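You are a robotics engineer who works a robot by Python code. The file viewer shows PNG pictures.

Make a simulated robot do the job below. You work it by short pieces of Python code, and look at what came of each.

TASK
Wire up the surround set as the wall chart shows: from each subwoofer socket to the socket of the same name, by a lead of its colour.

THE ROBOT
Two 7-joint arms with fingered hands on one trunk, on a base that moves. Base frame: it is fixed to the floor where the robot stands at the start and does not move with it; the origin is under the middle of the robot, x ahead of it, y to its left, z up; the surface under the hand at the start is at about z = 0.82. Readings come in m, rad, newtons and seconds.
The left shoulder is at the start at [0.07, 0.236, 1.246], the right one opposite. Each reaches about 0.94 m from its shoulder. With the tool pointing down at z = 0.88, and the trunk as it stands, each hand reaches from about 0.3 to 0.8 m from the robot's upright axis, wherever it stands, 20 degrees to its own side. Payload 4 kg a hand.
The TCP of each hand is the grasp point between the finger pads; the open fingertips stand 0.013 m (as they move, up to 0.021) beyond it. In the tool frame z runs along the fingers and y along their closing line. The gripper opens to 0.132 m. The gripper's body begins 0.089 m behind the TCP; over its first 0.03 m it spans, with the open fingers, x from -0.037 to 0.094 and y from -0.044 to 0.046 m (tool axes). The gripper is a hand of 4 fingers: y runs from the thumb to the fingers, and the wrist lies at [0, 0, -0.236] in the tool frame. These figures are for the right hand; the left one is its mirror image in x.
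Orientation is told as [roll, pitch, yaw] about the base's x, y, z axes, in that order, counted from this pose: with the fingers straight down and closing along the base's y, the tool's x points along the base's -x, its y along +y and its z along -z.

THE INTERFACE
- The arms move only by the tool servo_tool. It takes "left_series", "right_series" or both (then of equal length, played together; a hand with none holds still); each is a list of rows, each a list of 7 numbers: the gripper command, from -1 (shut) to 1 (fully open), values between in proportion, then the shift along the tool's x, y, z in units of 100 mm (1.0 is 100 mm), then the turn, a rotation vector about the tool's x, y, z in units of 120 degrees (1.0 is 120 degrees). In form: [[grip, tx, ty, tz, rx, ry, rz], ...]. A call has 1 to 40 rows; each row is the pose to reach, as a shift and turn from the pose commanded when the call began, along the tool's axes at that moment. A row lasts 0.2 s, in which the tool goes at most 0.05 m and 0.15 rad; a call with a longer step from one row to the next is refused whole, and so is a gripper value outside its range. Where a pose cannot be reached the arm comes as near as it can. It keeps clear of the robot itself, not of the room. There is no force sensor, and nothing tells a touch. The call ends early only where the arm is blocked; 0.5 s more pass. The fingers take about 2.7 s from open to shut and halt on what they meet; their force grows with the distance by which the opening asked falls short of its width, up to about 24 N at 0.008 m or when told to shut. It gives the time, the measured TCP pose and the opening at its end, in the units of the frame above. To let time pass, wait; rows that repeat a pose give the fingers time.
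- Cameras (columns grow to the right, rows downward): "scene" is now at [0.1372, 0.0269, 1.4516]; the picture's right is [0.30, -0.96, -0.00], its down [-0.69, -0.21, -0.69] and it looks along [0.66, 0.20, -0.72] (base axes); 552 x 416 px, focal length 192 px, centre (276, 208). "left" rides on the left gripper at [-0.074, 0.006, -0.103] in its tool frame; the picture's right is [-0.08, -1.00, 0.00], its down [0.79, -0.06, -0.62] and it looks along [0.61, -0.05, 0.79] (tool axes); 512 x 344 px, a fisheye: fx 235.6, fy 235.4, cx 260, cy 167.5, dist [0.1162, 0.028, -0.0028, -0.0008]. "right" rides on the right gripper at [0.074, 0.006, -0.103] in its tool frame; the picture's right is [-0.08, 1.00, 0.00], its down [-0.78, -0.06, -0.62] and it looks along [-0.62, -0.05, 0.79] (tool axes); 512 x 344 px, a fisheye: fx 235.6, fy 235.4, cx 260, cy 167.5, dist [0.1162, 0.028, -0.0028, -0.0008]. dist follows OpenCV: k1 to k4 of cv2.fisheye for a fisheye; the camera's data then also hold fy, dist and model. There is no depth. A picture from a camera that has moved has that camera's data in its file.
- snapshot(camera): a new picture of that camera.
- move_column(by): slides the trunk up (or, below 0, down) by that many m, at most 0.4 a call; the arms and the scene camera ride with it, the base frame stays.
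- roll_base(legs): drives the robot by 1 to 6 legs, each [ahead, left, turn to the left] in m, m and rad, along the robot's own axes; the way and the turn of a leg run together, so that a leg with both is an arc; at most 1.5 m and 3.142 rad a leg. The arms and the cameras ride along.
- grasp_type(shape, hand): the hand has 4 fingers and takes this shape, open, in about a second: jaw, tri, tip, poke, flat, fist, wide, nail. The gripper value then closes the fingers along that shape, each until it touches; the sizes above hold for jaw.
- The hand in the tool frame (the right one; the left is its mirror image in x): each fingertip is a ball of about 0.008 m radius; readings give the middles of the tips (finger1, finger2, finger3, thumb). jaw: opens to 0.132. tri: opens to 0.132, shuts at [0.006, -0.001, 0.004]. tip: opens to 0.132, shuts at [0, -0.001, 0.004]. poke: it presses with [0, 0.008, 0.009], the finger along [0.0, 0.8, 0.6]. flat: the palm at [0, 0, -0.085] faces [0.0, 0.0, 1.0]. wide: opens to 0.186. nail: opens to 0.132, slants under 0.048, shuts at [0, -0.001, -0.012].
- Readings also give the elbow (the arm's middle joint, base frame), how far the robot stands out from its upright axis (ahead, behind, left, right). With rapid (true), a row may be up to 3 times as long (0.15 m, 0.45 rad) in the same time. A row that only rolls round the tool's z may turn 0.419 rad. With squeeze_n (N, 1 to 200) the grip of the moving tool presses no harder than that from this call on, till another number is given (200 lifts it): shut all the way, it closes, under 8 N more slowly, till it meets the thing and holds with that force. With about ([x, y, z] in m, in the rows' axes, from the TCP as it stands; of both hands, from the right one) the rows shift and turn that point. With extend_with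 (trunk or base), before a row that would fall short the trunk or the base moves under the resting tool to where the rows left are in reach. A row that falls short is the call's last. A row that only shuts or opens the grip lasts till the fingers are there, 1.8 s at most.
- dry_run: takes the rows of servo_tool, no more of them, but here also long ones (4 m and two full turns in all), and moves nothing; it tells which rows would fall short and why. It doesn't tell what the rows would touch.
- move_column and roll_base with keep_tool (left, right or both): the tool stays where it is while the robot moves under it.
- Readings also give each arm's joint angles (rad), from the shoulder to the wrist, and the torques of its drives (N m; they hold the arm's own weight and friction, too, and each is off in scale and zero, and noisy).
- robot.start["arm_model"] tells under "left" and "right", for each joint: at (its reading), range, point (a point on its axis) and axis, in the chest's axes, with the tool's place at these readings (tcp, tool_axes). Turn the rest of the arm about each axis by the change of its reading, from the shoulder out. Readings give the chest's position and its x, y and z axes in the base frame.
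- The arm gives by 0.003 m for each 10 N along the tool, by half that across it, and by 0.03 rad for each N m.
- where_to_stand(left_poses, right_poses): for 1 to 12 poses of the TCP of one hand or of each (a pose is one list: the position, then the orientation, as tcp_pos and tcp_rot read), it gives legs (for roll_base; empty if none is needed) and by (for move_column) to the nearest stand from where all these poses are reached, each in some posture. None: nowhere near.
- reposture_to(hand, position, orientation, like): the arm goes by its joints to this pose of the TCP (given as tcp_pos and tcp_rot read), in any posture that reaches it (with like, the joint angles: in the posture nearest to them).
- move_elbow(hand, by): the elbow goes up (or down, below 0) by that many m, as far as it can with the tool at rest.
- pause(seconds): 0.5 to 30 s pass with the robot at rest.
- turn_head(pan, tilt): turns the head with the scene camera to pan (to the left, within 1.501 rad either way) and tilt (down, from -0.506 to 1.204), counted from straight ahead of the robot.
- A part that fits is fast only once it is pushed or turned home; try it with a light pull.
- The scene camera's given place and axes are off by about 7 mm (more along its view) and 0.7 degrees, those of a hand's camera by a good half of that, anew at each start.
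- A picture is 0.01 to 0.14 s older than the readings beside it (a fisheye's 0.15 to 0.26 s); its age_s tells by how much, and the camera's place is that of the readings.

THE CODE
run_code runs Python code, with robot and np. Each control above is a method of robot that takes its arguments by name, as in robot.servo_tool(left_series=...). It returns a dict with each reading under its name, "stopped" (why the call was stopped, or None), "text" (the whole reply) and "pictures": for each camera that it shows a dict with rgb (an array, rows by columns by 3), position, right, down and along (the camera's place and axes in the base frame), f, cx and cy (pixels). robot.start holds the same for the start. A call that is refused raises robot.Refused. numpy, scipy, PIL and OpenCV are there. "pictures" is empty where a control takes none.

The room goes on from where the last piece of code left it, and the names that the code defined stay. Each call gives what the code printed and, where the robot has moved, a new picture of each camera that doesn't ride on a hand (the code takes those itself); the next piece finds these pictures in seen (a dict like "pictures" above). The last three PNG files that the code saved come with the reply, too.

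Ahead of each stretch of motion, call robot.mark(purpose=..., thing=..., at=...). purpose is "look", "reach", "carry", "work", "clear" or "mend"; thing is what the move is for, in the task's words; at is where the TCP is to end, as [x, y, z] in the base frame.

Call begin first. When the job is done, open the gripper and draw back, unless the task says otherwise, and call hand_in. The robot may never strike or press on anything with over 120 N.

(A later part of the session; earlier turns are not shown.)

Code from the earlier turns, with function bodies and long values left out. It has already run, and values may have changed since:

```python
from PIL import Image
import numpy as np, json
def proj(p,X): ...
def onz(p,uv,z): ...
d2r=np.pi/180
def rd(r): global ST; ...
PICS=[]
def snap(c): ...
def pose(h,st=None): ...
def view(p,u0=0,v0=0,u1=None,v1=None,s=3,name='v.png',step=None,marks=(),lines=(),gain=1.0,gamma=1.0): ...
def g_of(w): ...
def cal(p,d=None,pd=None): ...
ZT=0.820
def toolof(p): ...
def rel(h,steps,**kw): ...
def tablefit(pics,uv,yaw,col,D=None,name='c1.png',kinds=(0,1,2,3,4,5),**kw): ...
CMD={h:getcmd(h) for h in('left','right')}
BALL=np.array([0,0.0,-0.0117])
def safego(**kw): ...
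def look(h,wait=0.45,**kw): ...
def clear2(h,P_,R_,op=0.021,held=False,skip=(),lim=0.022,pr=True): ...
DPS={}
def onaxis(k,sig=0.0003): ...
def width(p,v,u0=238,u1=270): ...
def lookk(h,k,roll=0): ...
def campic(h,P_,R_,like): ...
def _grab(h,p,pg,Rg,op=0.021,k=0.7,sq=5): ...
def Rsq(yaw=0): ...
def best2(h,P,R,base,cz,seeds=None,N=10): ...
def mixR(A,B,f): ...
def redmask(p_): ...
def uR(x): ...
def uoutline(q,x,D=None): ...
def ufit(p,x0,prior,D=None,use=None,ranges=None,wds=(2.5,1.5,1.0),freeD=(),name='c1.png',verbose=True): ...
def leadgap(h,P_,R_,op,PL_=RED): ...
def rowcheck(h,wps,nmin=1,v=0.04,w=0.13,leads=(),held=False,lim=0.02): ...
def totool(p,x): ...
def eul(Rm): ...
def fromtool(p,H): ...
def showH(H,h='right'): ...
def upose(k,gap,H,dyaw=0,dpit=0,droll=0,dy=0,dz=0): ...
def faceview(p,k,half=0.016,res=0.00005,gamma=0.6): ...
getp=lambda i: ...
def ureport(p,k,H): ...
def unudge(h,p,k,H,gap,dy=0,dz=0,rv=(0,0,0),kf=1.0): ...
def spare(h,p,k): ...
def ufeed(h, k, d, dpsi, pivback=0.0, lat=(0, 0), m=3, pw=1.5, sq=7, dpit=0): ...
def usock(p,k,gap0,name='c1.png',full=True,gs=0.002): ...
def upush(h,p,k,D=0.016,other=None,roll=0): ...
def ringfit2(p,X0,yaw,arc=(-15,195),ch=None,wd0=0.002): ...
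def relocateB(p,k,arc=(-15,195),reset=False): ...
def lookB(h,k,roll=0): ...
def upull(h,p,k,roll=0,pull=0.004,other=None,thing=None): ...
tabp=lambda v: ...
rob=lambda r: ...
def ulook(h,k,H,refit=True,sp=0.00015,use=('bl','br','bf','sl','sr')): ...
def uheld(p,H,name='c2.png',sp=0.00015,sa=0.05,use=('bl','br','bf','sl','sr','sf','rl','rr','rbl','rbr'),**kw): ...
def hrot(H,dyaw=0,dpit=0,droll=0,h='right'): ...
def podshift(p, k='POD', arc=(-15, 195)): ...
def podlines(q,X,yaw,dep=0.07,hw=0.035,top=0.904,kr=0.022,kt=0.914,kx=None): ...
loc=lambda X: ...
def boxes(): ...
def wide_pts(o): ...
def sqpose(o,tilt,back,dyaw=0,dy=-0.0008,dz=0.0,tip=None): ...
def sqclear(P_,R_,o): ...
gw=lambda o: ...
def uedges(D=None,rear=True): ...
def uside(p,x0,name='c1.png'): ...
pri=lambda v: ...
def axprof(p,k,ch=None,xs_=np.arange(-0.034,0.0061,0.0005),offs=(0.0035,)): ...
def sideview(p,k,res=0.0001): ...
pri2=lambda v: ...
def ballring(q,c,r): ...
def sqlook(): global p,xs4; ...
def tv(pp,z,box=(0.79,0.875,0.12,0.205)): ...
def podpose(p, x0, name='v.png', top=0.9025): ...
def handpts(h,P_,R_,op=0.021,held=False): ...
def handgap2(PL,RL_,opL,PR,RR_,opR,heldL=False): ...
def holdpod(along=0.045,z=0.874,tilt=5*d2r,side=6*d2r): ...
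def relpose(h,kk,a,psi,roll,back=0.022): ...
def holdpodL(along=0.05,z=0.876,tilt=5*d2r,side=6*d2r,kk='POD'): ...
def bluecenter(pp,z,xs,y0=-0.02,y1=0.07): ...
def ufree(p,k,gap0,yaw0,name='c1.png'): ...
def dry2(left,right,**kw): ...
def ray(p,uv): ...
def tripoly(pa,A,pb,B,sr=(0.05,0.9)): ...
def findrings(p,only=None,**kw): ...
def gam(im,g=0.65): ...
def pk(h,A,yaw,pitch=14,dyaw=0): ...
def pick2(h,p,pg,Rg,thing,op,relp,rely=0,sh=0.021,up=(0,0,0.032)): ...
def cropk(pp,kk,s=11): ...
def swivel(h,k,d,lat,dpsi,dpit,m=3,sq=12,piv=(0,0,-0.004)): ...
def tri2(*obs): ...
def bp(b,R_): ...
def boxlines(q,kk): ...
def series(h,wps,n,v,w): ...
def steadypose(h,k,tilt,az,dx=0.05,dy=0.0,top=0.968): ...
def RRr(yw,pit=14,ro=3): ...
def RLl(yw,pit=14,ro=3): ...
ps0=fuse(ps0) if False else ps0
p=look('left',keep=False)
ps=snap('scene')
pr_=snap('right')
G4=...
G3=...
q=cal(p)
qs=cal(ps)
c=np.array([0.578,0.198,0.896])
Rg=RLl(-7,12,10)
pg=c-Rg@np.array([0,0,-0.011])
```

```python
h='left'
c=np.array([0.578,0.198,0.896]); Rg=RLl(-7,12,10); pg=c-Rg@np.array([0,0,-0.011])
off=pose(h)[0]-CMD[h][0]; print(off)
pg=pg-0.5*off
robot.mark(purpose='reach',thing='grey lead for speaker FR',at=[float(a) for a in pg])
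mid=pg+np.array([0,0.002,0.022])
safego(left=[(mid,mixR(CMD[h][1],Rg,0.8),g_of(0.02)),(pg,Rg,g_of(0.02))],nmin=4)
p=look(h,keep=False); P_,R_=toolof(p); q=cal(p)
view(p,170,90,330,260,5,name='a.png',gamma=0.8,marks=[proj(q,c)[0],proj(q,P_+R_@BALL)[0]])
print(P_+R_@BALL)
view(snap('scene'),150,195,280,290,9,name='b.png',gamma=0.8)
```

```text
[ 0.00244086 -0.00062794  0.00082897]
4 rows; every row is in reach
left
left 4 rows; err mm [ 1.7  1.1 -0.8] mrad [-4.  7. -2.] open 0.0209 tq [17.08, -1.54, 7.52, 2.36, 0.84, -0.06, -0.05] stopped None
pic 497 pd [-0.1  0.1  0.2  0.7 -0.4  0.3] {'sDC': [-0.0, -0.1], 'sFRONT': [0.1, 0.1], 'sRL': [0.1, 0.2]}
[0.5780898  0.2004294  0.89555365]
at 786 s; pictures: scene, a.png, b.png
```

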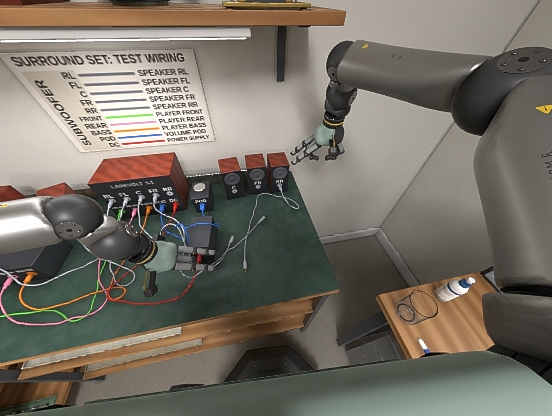

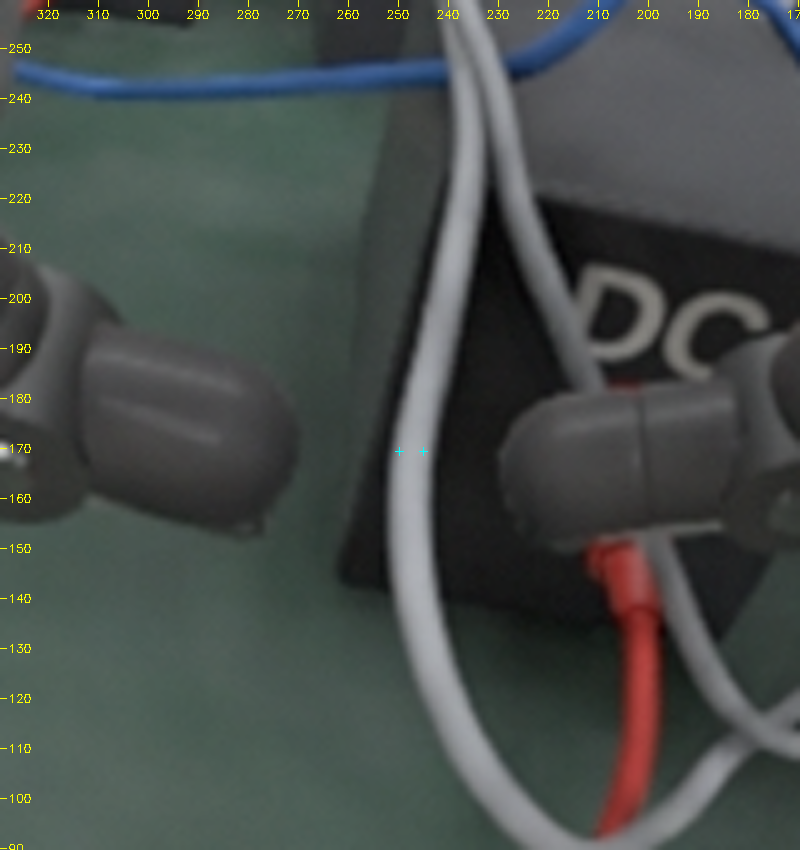

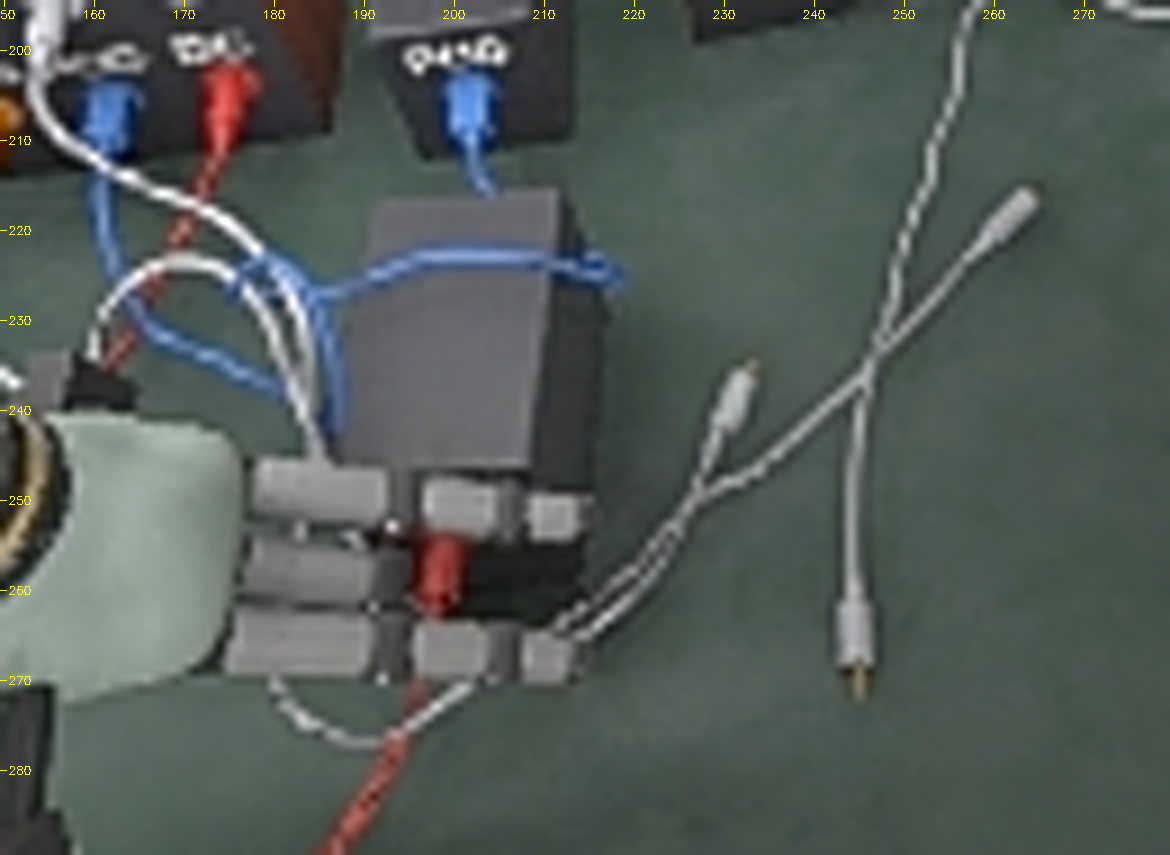

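```python
T=tripoly(p,[(238,215),(243,190),(247,170),(247,150),(243,125),(234,103)],PICS[494],[(221,200),(220,185),(220,150),(220,130),(218,112),(213,95),(206,82),(197,74)],sr=(0.06,0.3))
print(T.round(4)); print(((T[:,:3]-P_)@R_*1000).round(1))
```

```text
[[0.6134 0.1922 0.9038 0.1463]
 [0.5907 0.1968 0.9003 0.0172]
 [0.5753 0.1999 0.8986 0.0714]
 [0.5645 0.2    0.8952 0.071 ]
 [0.5452 0.2011 0.9005 0.0154]
 [0.548  0.1914 0.8807 3.4833]]
[[ 36.8   5.2 -11.6]
 [ 13.6   2.9 -13.3]
 [ -2.1   1.4 -15. ]
 [-13.3   2.  -13.8]
 [-31.2   4.2 -22.5]
 [-31.5   9.8  -1. ]]
at 786 s; pictures: none, as the robot has not moved
```

```python
u=np.array([0,0,0.0025])
rel(h,[(g_of(0.012),u),(-1,u)],squeeze_n=12)
print(ST['left_opening'])
if 0.001<ST['left_opening']<0.008:
    tq0=ST['left_joint torques']
    w1=bp((0.585,0.19,0.94),RLl(-5,10,10)); w2=bp((0.612,0.158,0.985),RLl(12,8,10))
    robot.mark(purpose='carry',thing='grey lead for speaker FR',at=[float(a) for a in w2[0]])
    safego(left=[(*w1,-1),(*w2,-1)],nmin=6,squeeze_n=12)
p=look(h,keep=False); ps=snap('scene')
view(p,s=2,name='a.png',gamma=0.8); view(ps,130,180,290,300,7,name='b.png',gamma=0.8); view(snap('right'),300,0,512,200,4,name='c.png',gamma=0.8)
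```

```text
left 2 rows; err mm [ 1.   1.7 -0.1] mrad [-6.  7. -3.] open 0.0 tq [17.72, -0.92, 7.2, 1.87, 0.7, 0.03, -0.1] stopped None
0.0
pic 499 pd [ 0.  -0.1  0.2  0.3 -0.3 -0.3] {'sDC': [-0.0, -0.0], 'sFRONT': [-0.0, 0.1], 'sREAR': [0.0, 0.0], 'sRL': [-0.0, 0.1]}
at 788 s; pictures: scene, a.png, b.png, c.png
```

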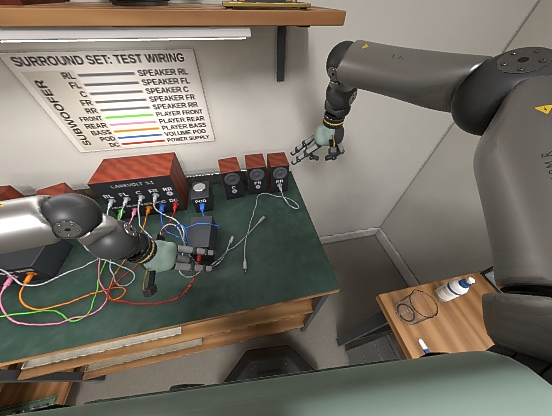

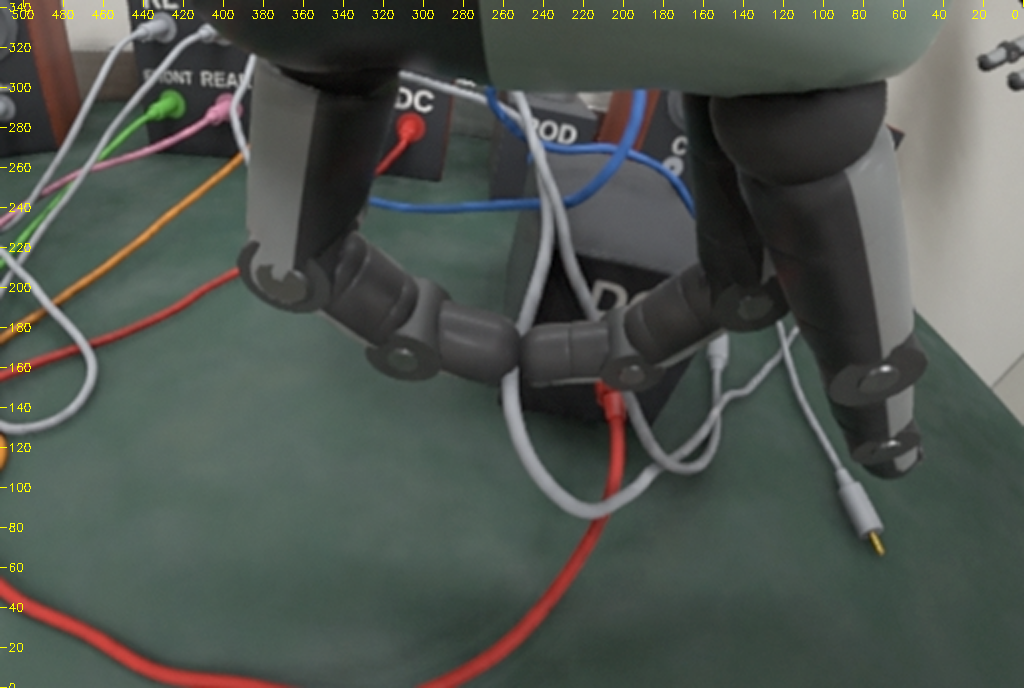

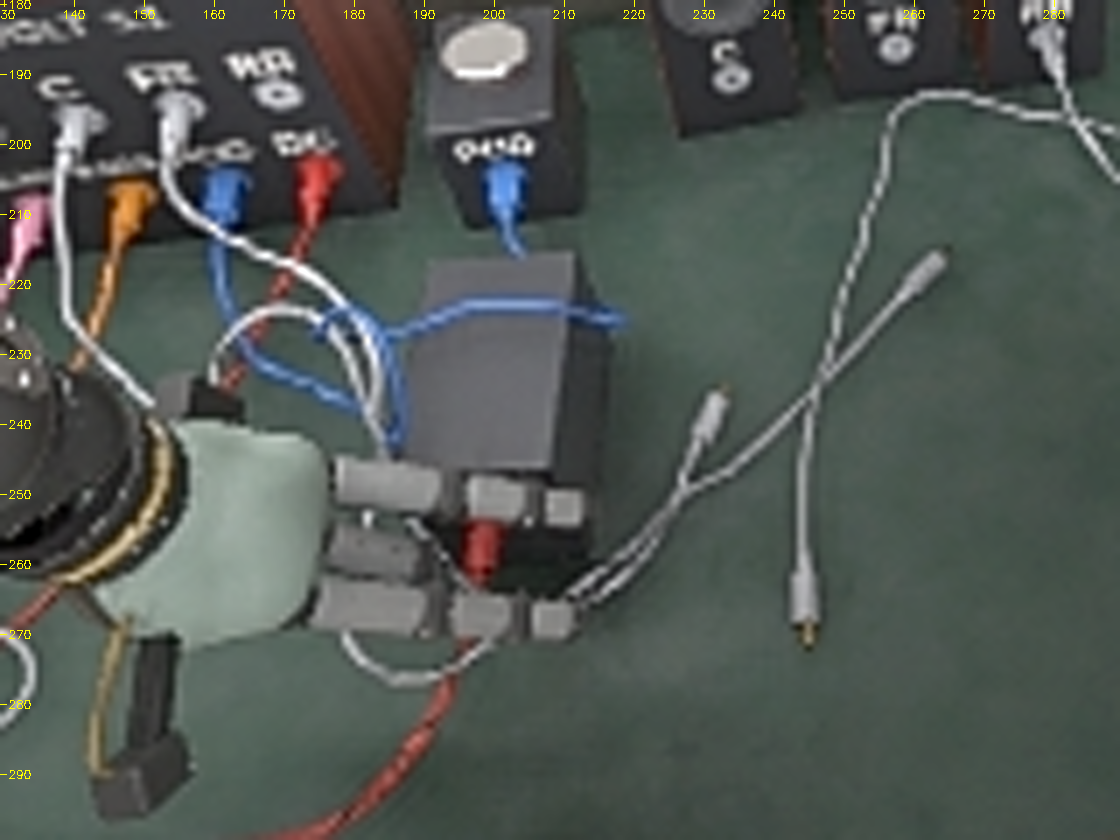

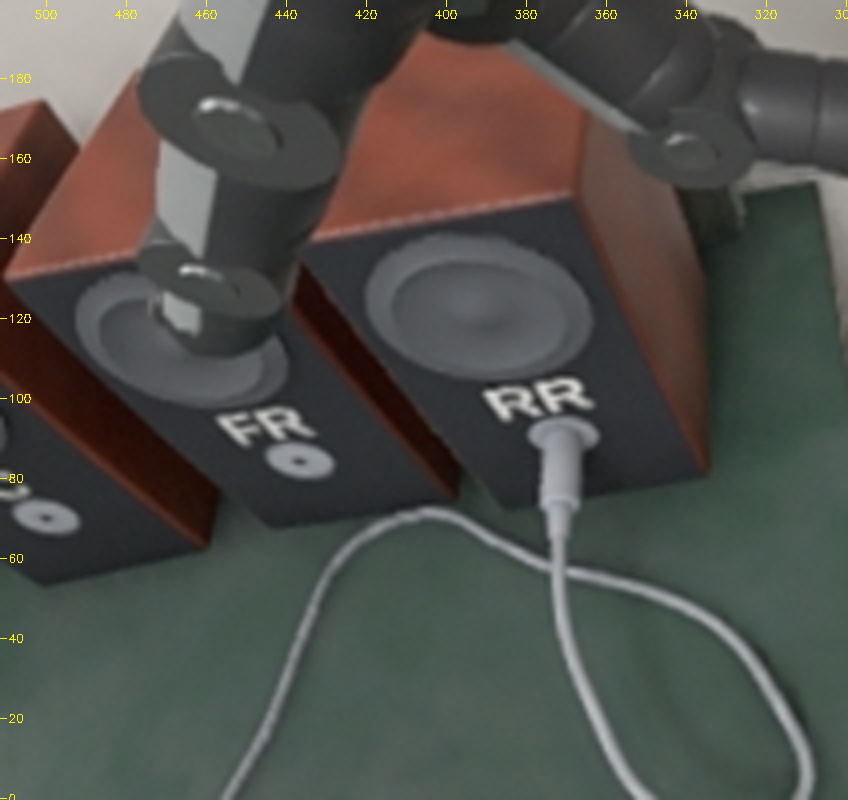

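```python
def cordw(p,v,u0,u1,dv=3):
    g=p['rgb'][v-dv:v+dv+1,u0:u1].astype(float).mean(2)
    out=[]
    for r_ in g:
        x=np.linspace(0,len(r_)-1,len(r_)*20); y=np.interp(x,range(len(r_)),r_); j=y.argmax(); pk=np.median(y[max(j-30,0):j+30])
        bl=np.median(r_[:2]); br=np.median(r_[-2:]); a=j; b=j
        while a>0 and y[a]>(pk+bl)/2: a-=1
        while b<len(y)-1 and y[b]>(pk+br)/2: b+=1
        out.append((x[b]-x[a],u0+(x[a]+x[b])/2))
    return np.mean(out,0).round(2)
print('497',[(v,cordw(PICS[497],v,237,257).tolist()) for v in (185,175,165,155,145)])
print('494',[(v,cordw(PICS[494],v,210,230).tolist()) for v in (143,135,128,120)])
print('499',[(v,cordw(p,v,245,265).tolist()) for v in (146,140,134)],[(v,cordw(p,v,236,256).tolist()) for v in (190,196)])
print([(q_['id'],q_['cam'],q_['st'].get(q_['cam']+'_opening')) for q_ in PICS[380:] if q_['cam']!='scene' and 0.0005<q_['st'].get(q_['cam']+'_opening',1)<0.0046])
view(p,200,110,300,230,8,name='a.png',gamma=0.7)
```

```text
497 [(185, [6.9, 243.52]), (175, [7.05, 245.8]), (165, [7.5, 247.26]), (155, [7.63, 247.45]), (145, [7.79, 246.76])]
494 [(143, [5.84, 219.67]), (135, [5.93, 220.1]), (128, [5.95, 220.17]), (120, [6.05, 219.65])]
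499 [(146, [7.19, 255.95]), (140, [7.5, 255.34]), (134, [7.45, 254.01])] [(190, [6.8, 246.72]), (196, [6.89, 244.77])]
[(386, 'left', 0.0043), (387, 'left', 0.0042), (388, 'left', 0.0043), (389, 'left', 0.0043), (390, 'left', 0.0044), (391, 'left', 0.0044), (392, 'left', 0.0044), (420, 'left', 0.0044), (421, 'left', 0.0044), (422, 'left', 0.0043), (423, 'left', 0.004), (424, 'left', 0.004), (426, 'left', 0.0018), (427, 'left', 0.0021), (428, 'left', 0.0017), (451, 'right', 0.004), (470, 'right', 0.0011), (471, 'right', 0.0019), (478, 'left', 0.0044), (480, 'left', 0.0044), (481, 'left', 0.0044), (482, 'left', 0.0045), (483, 'left', 0.004), (484, 'left', 0.0037), (486, 'left', 0.0008), (487, 'left', 0.0015), (488, 'left', 0.0017), (489, 'left', 0.0008)]
at 788 s; pictures: a.png
```

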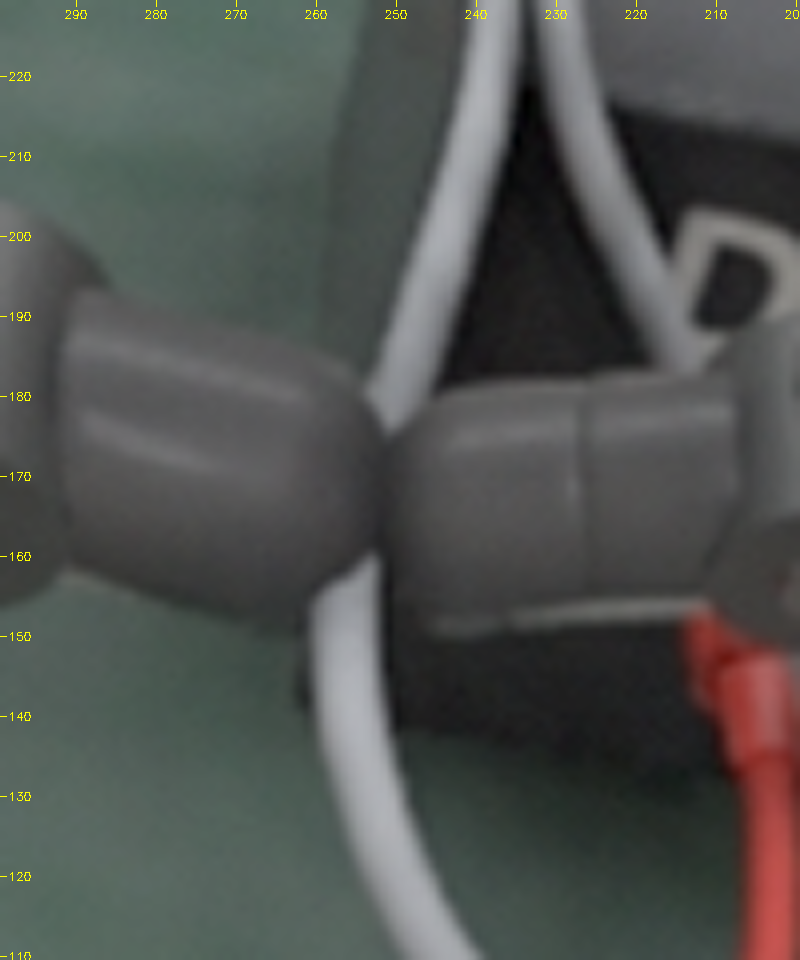

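```python
ims=[view(PICS[i],215,125,290,215,5,None,gamma=0.7) for i in (426,486,487,497,499)]
Image.fromarray(np.concatenate(ims,1)).save('a.png')
for i in (426,486,487): print(i,[(v,cordw(PICS[i],v,238,268,1).tolist()) for v in (140,146,152,188,194)])
for i in (494,497,499): print(i,np.linalg.norm(cal(PICS[i])['position']-c).round(4),cal(PICS[i])['position'].round(4))
P_,R_=toolof(p); print(np.linalg.norm(cal(p)['position']-(P_+R_@BALL)))
```

```text
426 [(140, [10.33, 247.07]), (146, [10.34, 250.95]), (152, [7.44, 250.53]), (188, [18.69, 251.09]), (194, [18.98, 251.59])]
486 [(140, [23.95, 251.86]), (146, [7.6, 246.8]), (152, [7.94, 249.14]), (188, [18.91, 251.46]), (194, [18.9, 251.98])]
487 [(140, [10.67, 246.56]), (146, [7.63, 247.8]), (152, [5.18, 256.32]), (188, [18.88, 250.07]), (194, [18.3, 250.65])]
494 0.1616 [0.4929 0.264  1.0164]
497 0.1229 [0.4863 0.2247 0.9734]
499 0.1248 [0.4862 0.2249 0.9761]
0.12275042833255609
at 788 s; pictures: a.png
```

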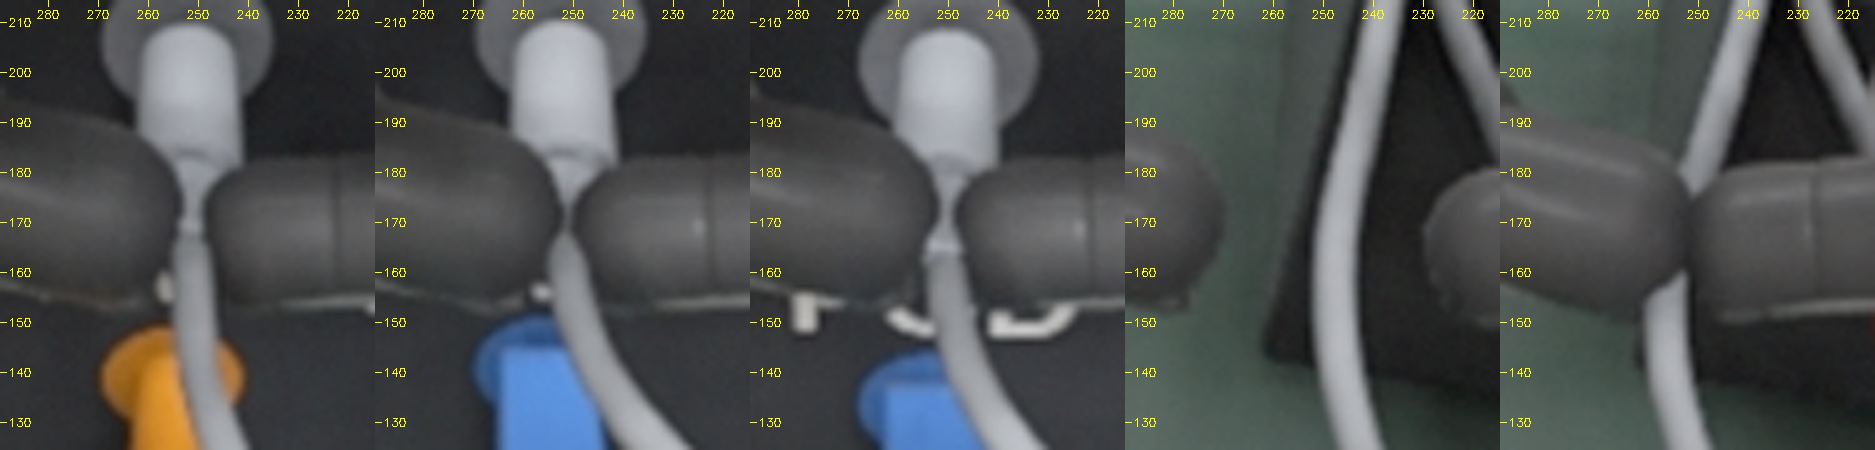

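```python
robot.mark(purpose='mend',thing='grey lead for speaker FR',at=[float(a) for a in CMD[h][0]+np.array([0,0,-0.008])])
zt=CMD[h][1][:,2]
rel(h,[(g_of(0.017),zt*0.0),(g_of(0.017),zt*0.003),(g_of(0.017),zt*0.008)],squeeze_n=12)
p=look(h,keep=False); print([(v,cordw(p,v,241,263,2).tolist()) for v in (185,175,165,155,145)])
view(p,200,110,300,230,8,name='a.png',gamma=0.7)
```

```text
left 3 rows; err mm [ 0.5  0.7 -0.6] mrad [-6.  7. -5.] open 0.0182 tq [17.91, -0.49, 7.5, 2.46, 0.79, -0.1, -0.12] stopped None
pic 502 pd [ 0.1  0.2  1.5  1.2 -2.8  0.3] {'sDC': [-0.0, 0.1], 'sFRONT': [0.1, 0.2], 'sRL': [0.1, 0.2]}
[(185, [6.9, 251.98]), (175, [7.36, 254.44]), (165, [7.31, 255.52]), (155, [7.66, 255.46]), (145, [8.01, 254.22])]
at 790 s; pictures: scene, a.png
```

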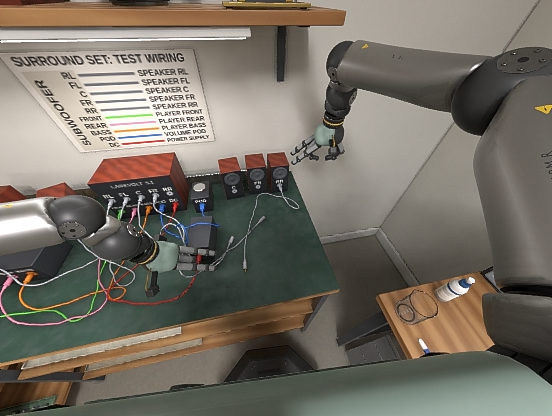

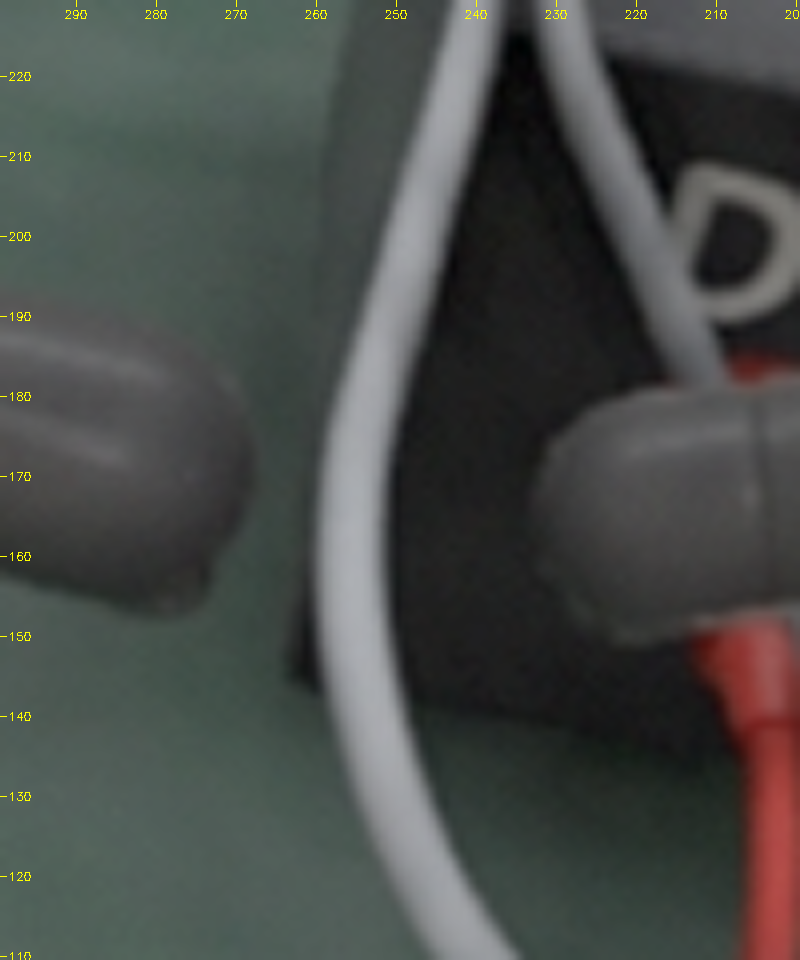

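```python
Rc=CMD[h][1]; u=Rc[:,2]*0.005-Rc[:,1]*0.002
rel(h,[(g_of(0.016),u),(-1,u)],squeeze_n=12)
p=look(h,keep=False); view(p,200,110,300,230,8,name='a.png',gamma=0.7)
```

```text
left 2 rows; err mm [ 0.6 -0.7 -0.2] mrad [-6.  7. -3.] open 0.0003 tq [17.93, -0.6, 7.42, 2.1, 0.73, 0.0, -0.19] stopped None
pic 503 pd [ 0.   0.4  0.3  0.6 -0.6  0.8] {'sDC': [0.2, 0.0], 'sFRONT': [0.0, 0.1]}
at 792 s; pictures: scene, a.png
```

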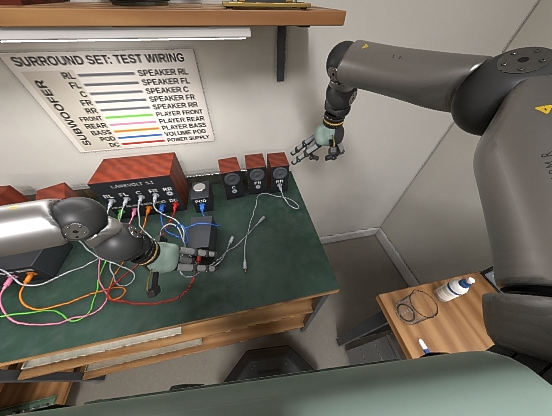

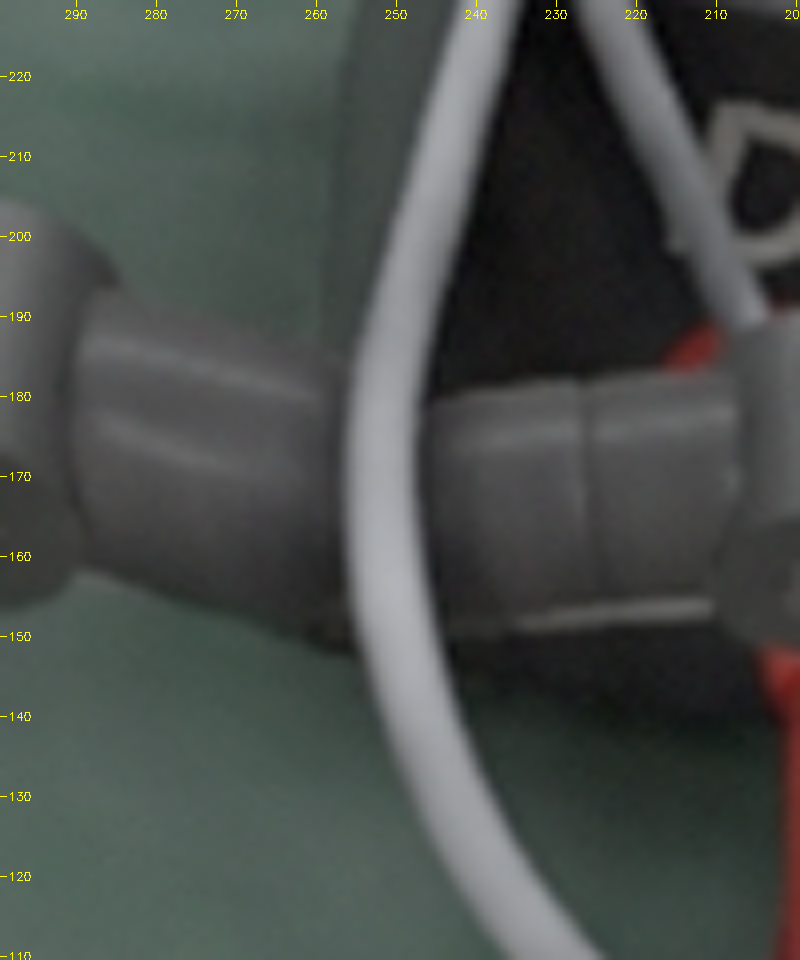

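```python
w1=bp((0.583,0.19,0.935),RLl(-5,10,10)); w2=bp((0.612,0.152,0.98),RLl(14,8,10))
robot.mark(purpose='carry',thing='grey lead for speaker FR',at=[float(a) for a in w2[0]])
safego(left=[(*w1,-1),(*w2,-1)],nmin=6,squeeze_n=12)
p=look(h,keep=False); ps=snap('scene')
view(p,s=2,name='a.png',gamma=0.8); view(ps,130,180,290,300,7,name='b.png',gamma=0.8)
```

```text
6 rows; every row is in reach
left
left 6 rows; err mm [ 0.2  0.5 -0.1] mrad [-0.  2. -2.] open 0.0003 tq [20.49, -1.56, 8.08, -1.09, 0.64, -0.09, -0.13] stopped None
pic 504 pd [-1.7 -0.1  0.2  0.2  0.6 -1.9] {'RR': [-0.7, -1.1], 'sFR': [0.3, 0.4], 'sRR': [0.2, -0.0]}
at 793 s; pictures: scene, a.png, b.png
```

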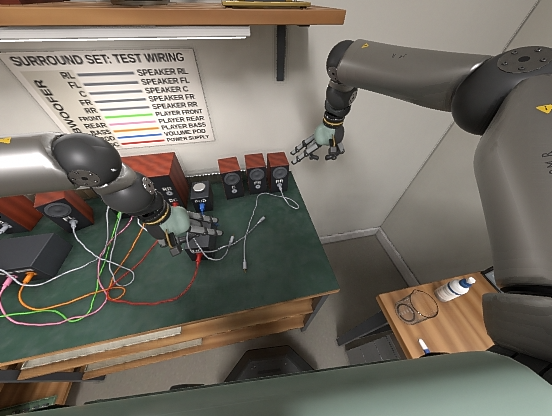

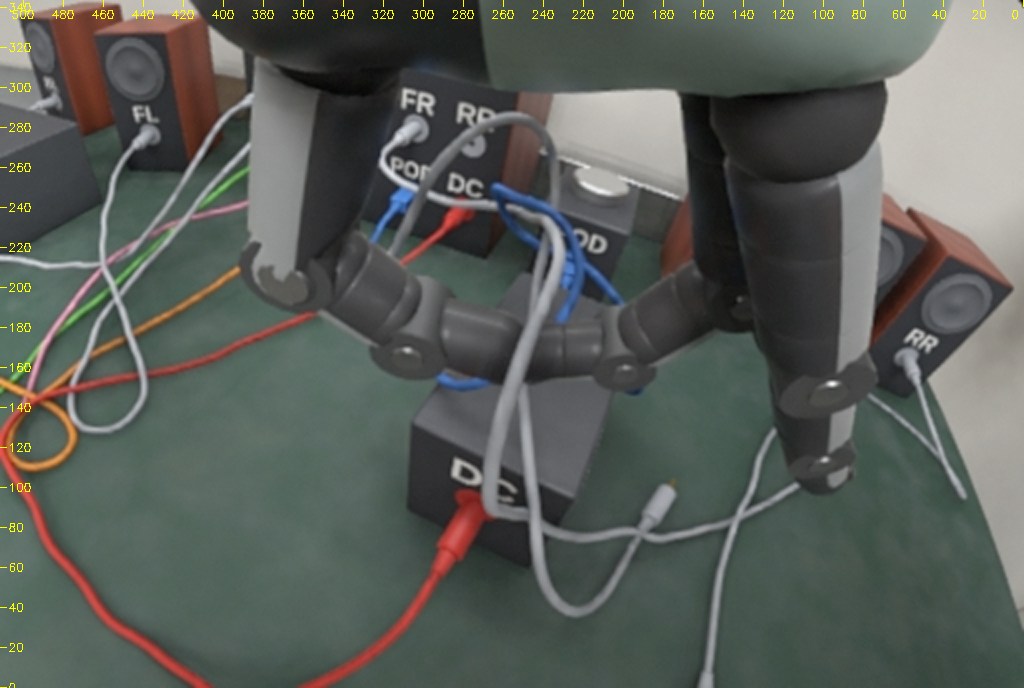

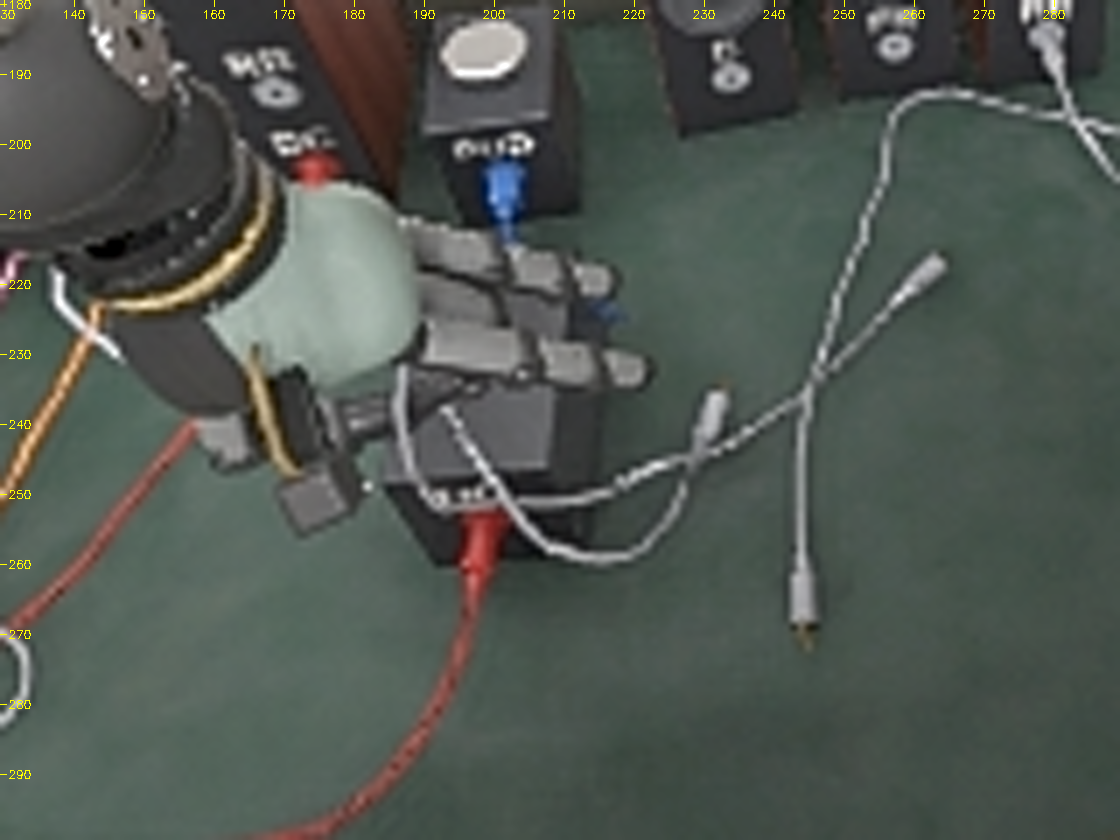

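```python
w1=bp((0.645,0.115,0.992),RLl(30,8,10)); w2=bp((0.69,0.068,0.975),RLl(45,8,10))
robot.mark(purpose='carry',thing='grey lead for speaker FR',at=[float(a) for a in w2[0]])
rowcheck(h,[(*w1,-1),(*w2,-1)],held=False)
safego(left=[(*w1,-1),(*w2,-1)],nmin=6,squeeze_n=12)
p=look(h,keep=False); ps=snap('scene')
view(p,s=2,name='a.png',gamma=0.8); view(ps,130,180,290,300,7,name='b.png',gamma=0.8)
```

```text
left 6 rows {}
6 rows; every row is in reach
left
left 6 rows; err mm [2.2 0.3 0.2] mrad [-2. -1. -1.] open 0.0003 tq [25.73, 0.59, 8.03, -1.76, 0.46, -0.29, -0.11] stopped None
pic 506 pd [-2.   0.1  1.   0.9 -0.3  0.7] {'C': [-0.4, 0.2], 'FR': [-0.3, 0.2], 'RR': [0.3, -1.7], 'sBASS': [0.0, 0.1], 'sC': [0.0, 0.0], 'sDC': [0.2, -0.0], 'sFR': [0.1, -0.0], 'sPOD': [0.2, 0.3], 'sRR': [0.2, -0.0]}
at 795 s; pictures: scene, a.png, b.png
```

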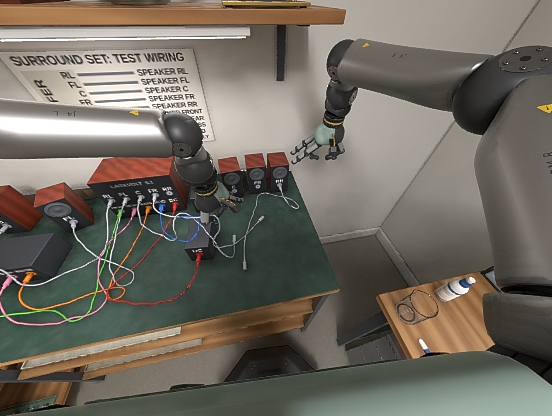

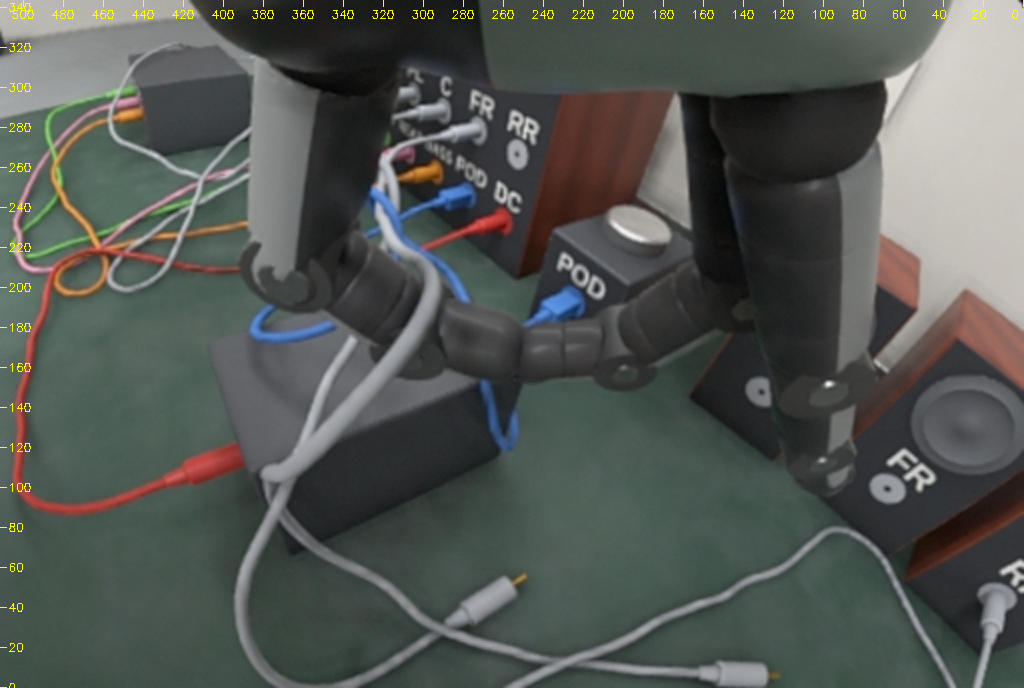

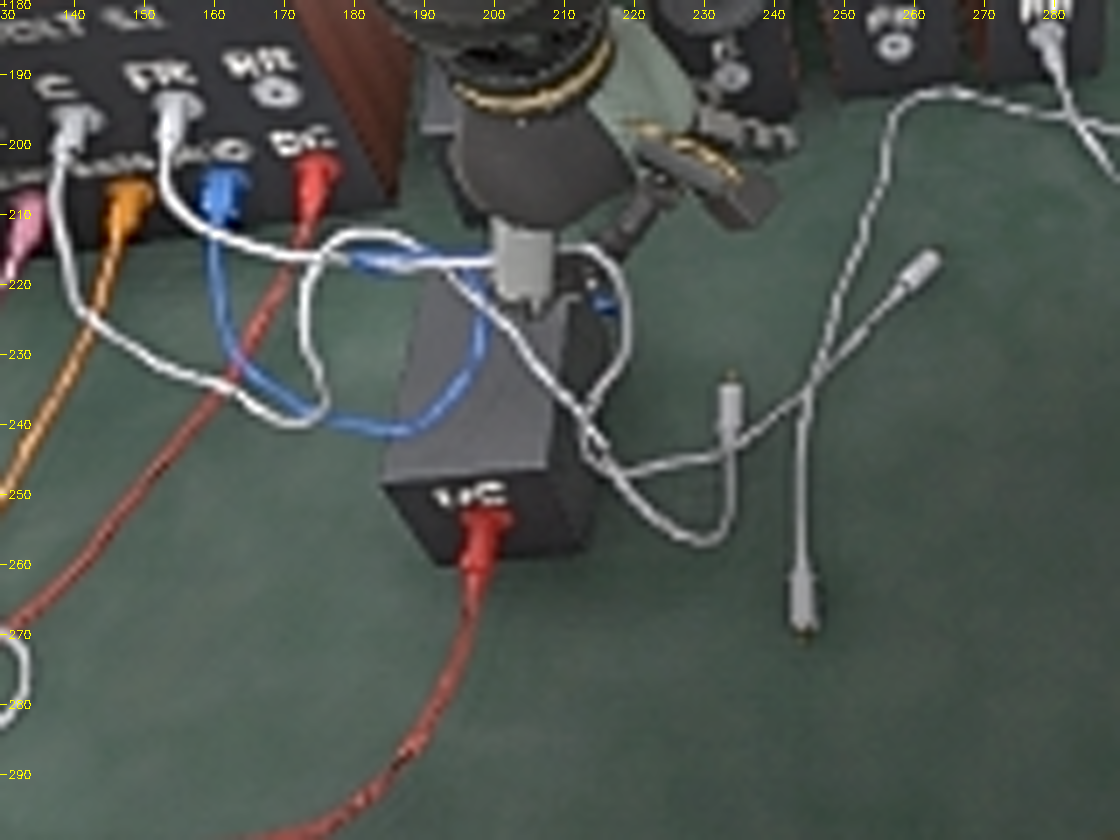

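```python
def L2uv(x,y): return (512-x/2-0.5,344-y/2-0.5)
A=[L2uv(*a) for a in [(345,350),(320,405),(298,455),(278,500),(255,550),(242,600),(247,650),(270,680),(365,682),(410,650),(445,623)]]
Bs=[(196,220),(203,228),(208,234),(213,240),(217,247),(222,253),(227,256.5),(231,256),(233.3,252),(233.3,246),(233.3,241)]
T3=tripoly(p,A,ps,Bs,sr=(0.05,0.5)); print(T3.round(3))
A=[L2uv(*a) for a in [(430,290),(410,350),(370,400),(320,450),(270,472),(275,505),(320,550),(380,585),(420,620),(480,645),(570,665),(700,673)]]
Bs=[(211,215),(216,216),(218.5,222),(218.5,230),(216,235),(213,239),(213,244),(216,247),(222,246.5),(230,244.5),(236,242),(244,236),(257,222)]
T4=tripoly(p,A,ps,Bs,sr=(0.05,0.5)); print(T4.round(3))
x3=tablefit([p],L2uv(510,587),-3*d2r,'grey',D=DPS['grey']); print(x3[:3].round(4),x3[3]/d2r)
print('PSU right bottom edge',onz(cal(p),L2uv(292,550),ZT).round(4),onz(cal(p),L2uv(500,455),ZT).round(4))
```

```text
[[0.664 0.122 0.94  0.018]
 [0.649 0.112 0.931 0.098]
 [0.636 0.102 0.925 0.055]
 [0.624 0.094 0.918 0.112]
 [0.611 0.088 0.907 0.011]
 [0.599 0.079 0.896 0.078]
 [0.592 0.069 0.88  0.092]
 [0.592 0.06  0.867 0.049]
 [0.619 0.035 0.91  0.313]
 [0.638 0.039 0.881 0.121]
 [0.665 0.047 0.821 0.158]]
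[[ 0.67   0.085  0.99   0.027]
 [ 0.655  0.07   0.991  0.109]
 [ 0.644  0.066  0.986  0.029]
 [ 0.633  0.069  0.974  0.055]
 [ 0.622  0.069  0.974  0.025]
 [ 0.623  0.1    0.906  0.004]
 [ 0.631  0.091  0.872  0.023]
 [ 0.647  0.073  0.846  0.019]
 [ 0.653  0.052  0.841  0.016]
 [ 0.67   0.029  0.83   0.056]
 [ 0.699 -0.005  0.824  0.357]
 [ 0.745 -0.053  0.827  0.248]]
fit A [0.7006 0.042  0.8255] yaw -4.6 pit 0.3 {} n 73 med 0.14 out 8 sd [0.2  0.08 0.29] [0.3 1.1]
[0.7006 0.042  0.8255] -4.595434068162708
PSU right bottom edge [0.6228 0.1197 0.82  ] [0.7495 0.1063 0.82  ]
at 795 s; pictures: c1.png
```

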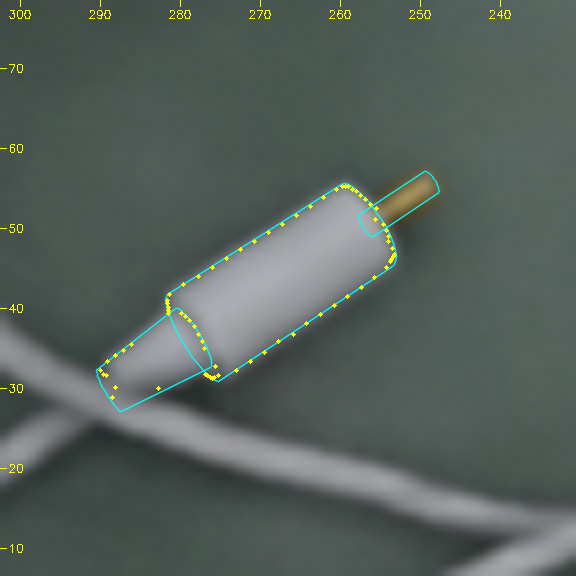

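```python
w1=bp((0.683,0.078,0.95),RLl(40,8,0)); w2=bp((0.668,0.093,0.965),RLl(30,8,-6)); w3=bp((0.645,0.10,1.005),RLl(5,8,0))
robot.mark(purpose='clear',thing='grey lead for speaker FR',at=[float(a) for a in w3[0]])
wps=[(*w1,g_of(0.06)),(*w2,g_of(0.075)),(*w3,g_of(0.075))]
rowcheck(h,wps,nmin=10)
safego(left=wps,nmin=10,squeeze_n=12)
p=look(h,keep=False); ps=snap('scene')
view(p,s=2,name='a.png',gamma=0.8); view(ps,130,180,290,300,7,name='b.png',gamma=0.8)
```

```text
left 10 rows {}
10 rows; every row is in reach
left
left 10 rows; err mm [ 1.4 -1.1 -0.7] mrad [-5.  2. -0.] open 0.0748 tq [23.48, -0.41, 7.76, -3.58, 0.28, 0.0, -0.08] stopped None
pic 508 pd [-0.3  0.5  0.7  1.1 -0.9  1.3] {'C': [-0.1, 0.1], 'sDC': [0.2, -0.0], 'sRL': [0.1, 0.3], 'sRR': [0.1, -0.1]}
at 797 s; pictures: scene, a.png, b.png
```

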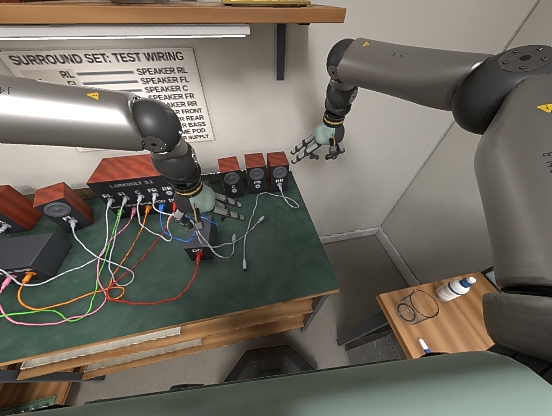

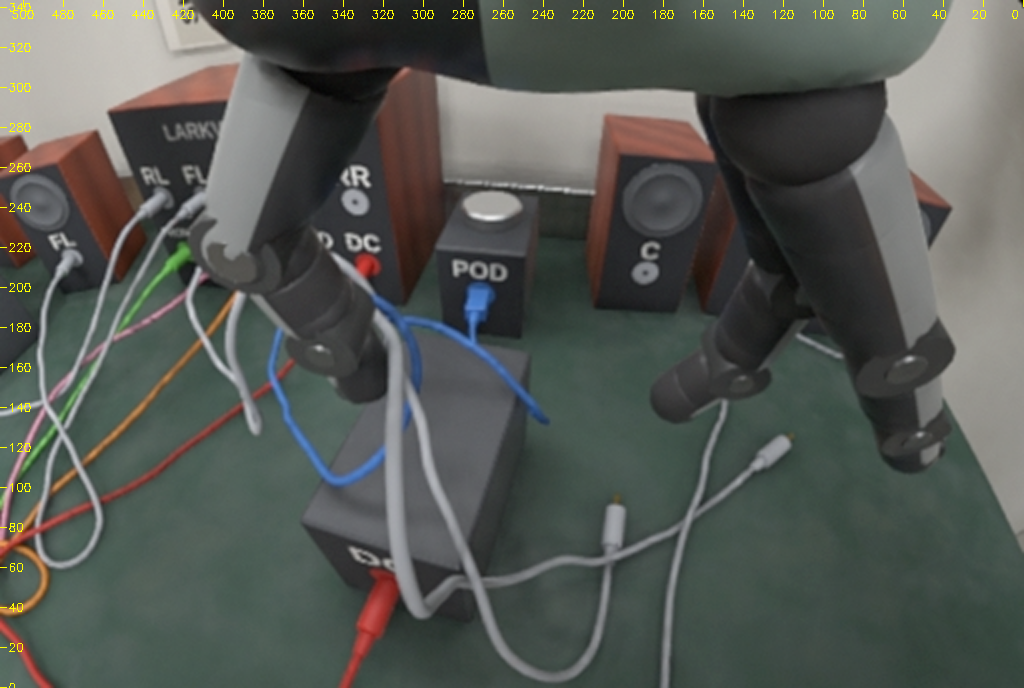

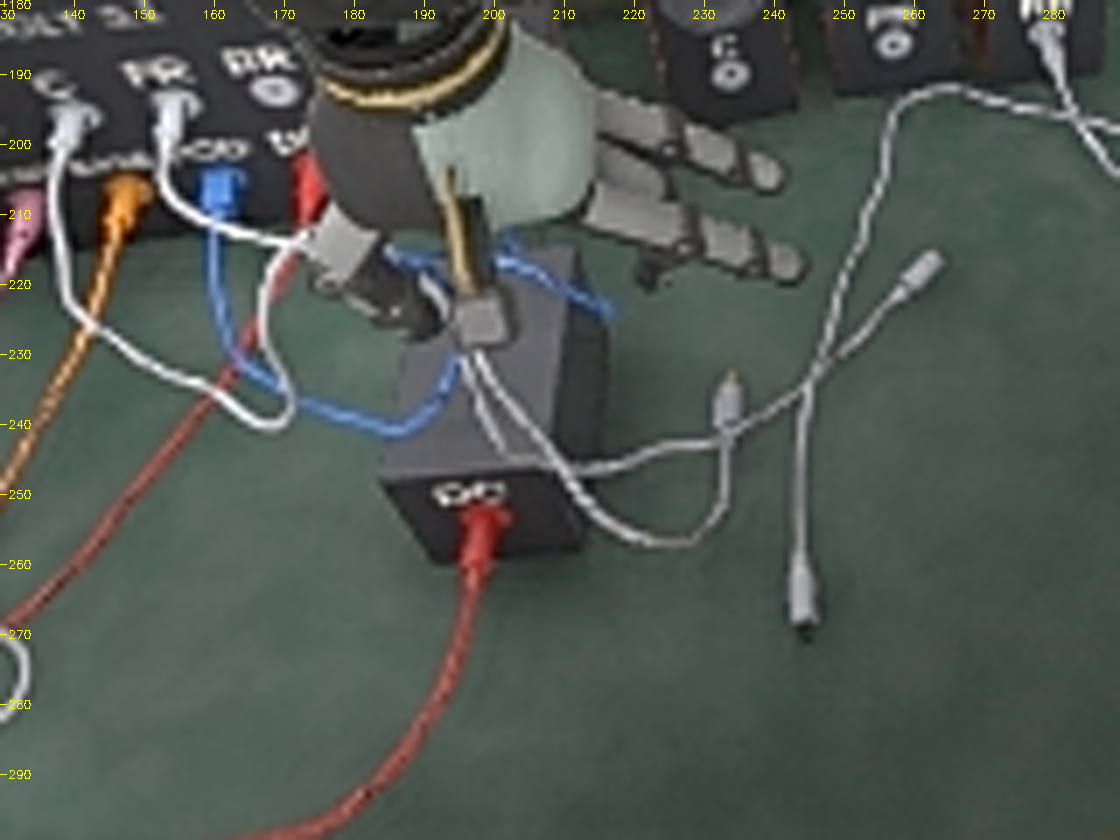

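```python
w1=bp((0.668,0.062,0.995),RLl(-5,8,-8)); w2=bp((0.672,0.055,0.995),RLl(-15,8,-16))
robot.mark(purpose='clear',thing='grey lead for speaker FR',at=[float(a) for a in w2[0]])
wps=[(*w1,1),(*w2,1)]
rowcheck(h,wps,nmin=6)
safego(left=wps,nmin=6,squeeze_n=12)
p=look(h,keep=False); ps=snap('scene')
view(p,s=2,name='a.png',gamma=0.8); view(ps,130,180,290,300,7,name='b.png',gamma=0.8)
```

```text
left 6 rows {}
6 rows; every row is in reach
left
left 6 rows; err mm [ 0.3 -1.4 -0.1] mrad [-1. -3. -2.] open 0.1314 tq [24.86, 2.38, 6.55, -4.53, -0.35, -0.07, -0.12] stopped None
pic 510 pd [ 0.1  0.1 -0.3 -0.8  0.2  0.6] {'C': [-0.1, 0.1], 'FR': [0.1, 0.0], 'sBASS': [-0.1, -0.1], 'sC': [-0.1, -0.0], 'sFL': [-0.1, 0.0], 'sFR': [-0.0, -0.1], 'sFRONT': [0.1, 0.0], 'sPOD': [0.1, -0.1], 'sREAR': [-0.1, -0.1], 'sRL': [-0.0, 0.1]}
at 800 s; pictures: scene, a.png, b.png
```

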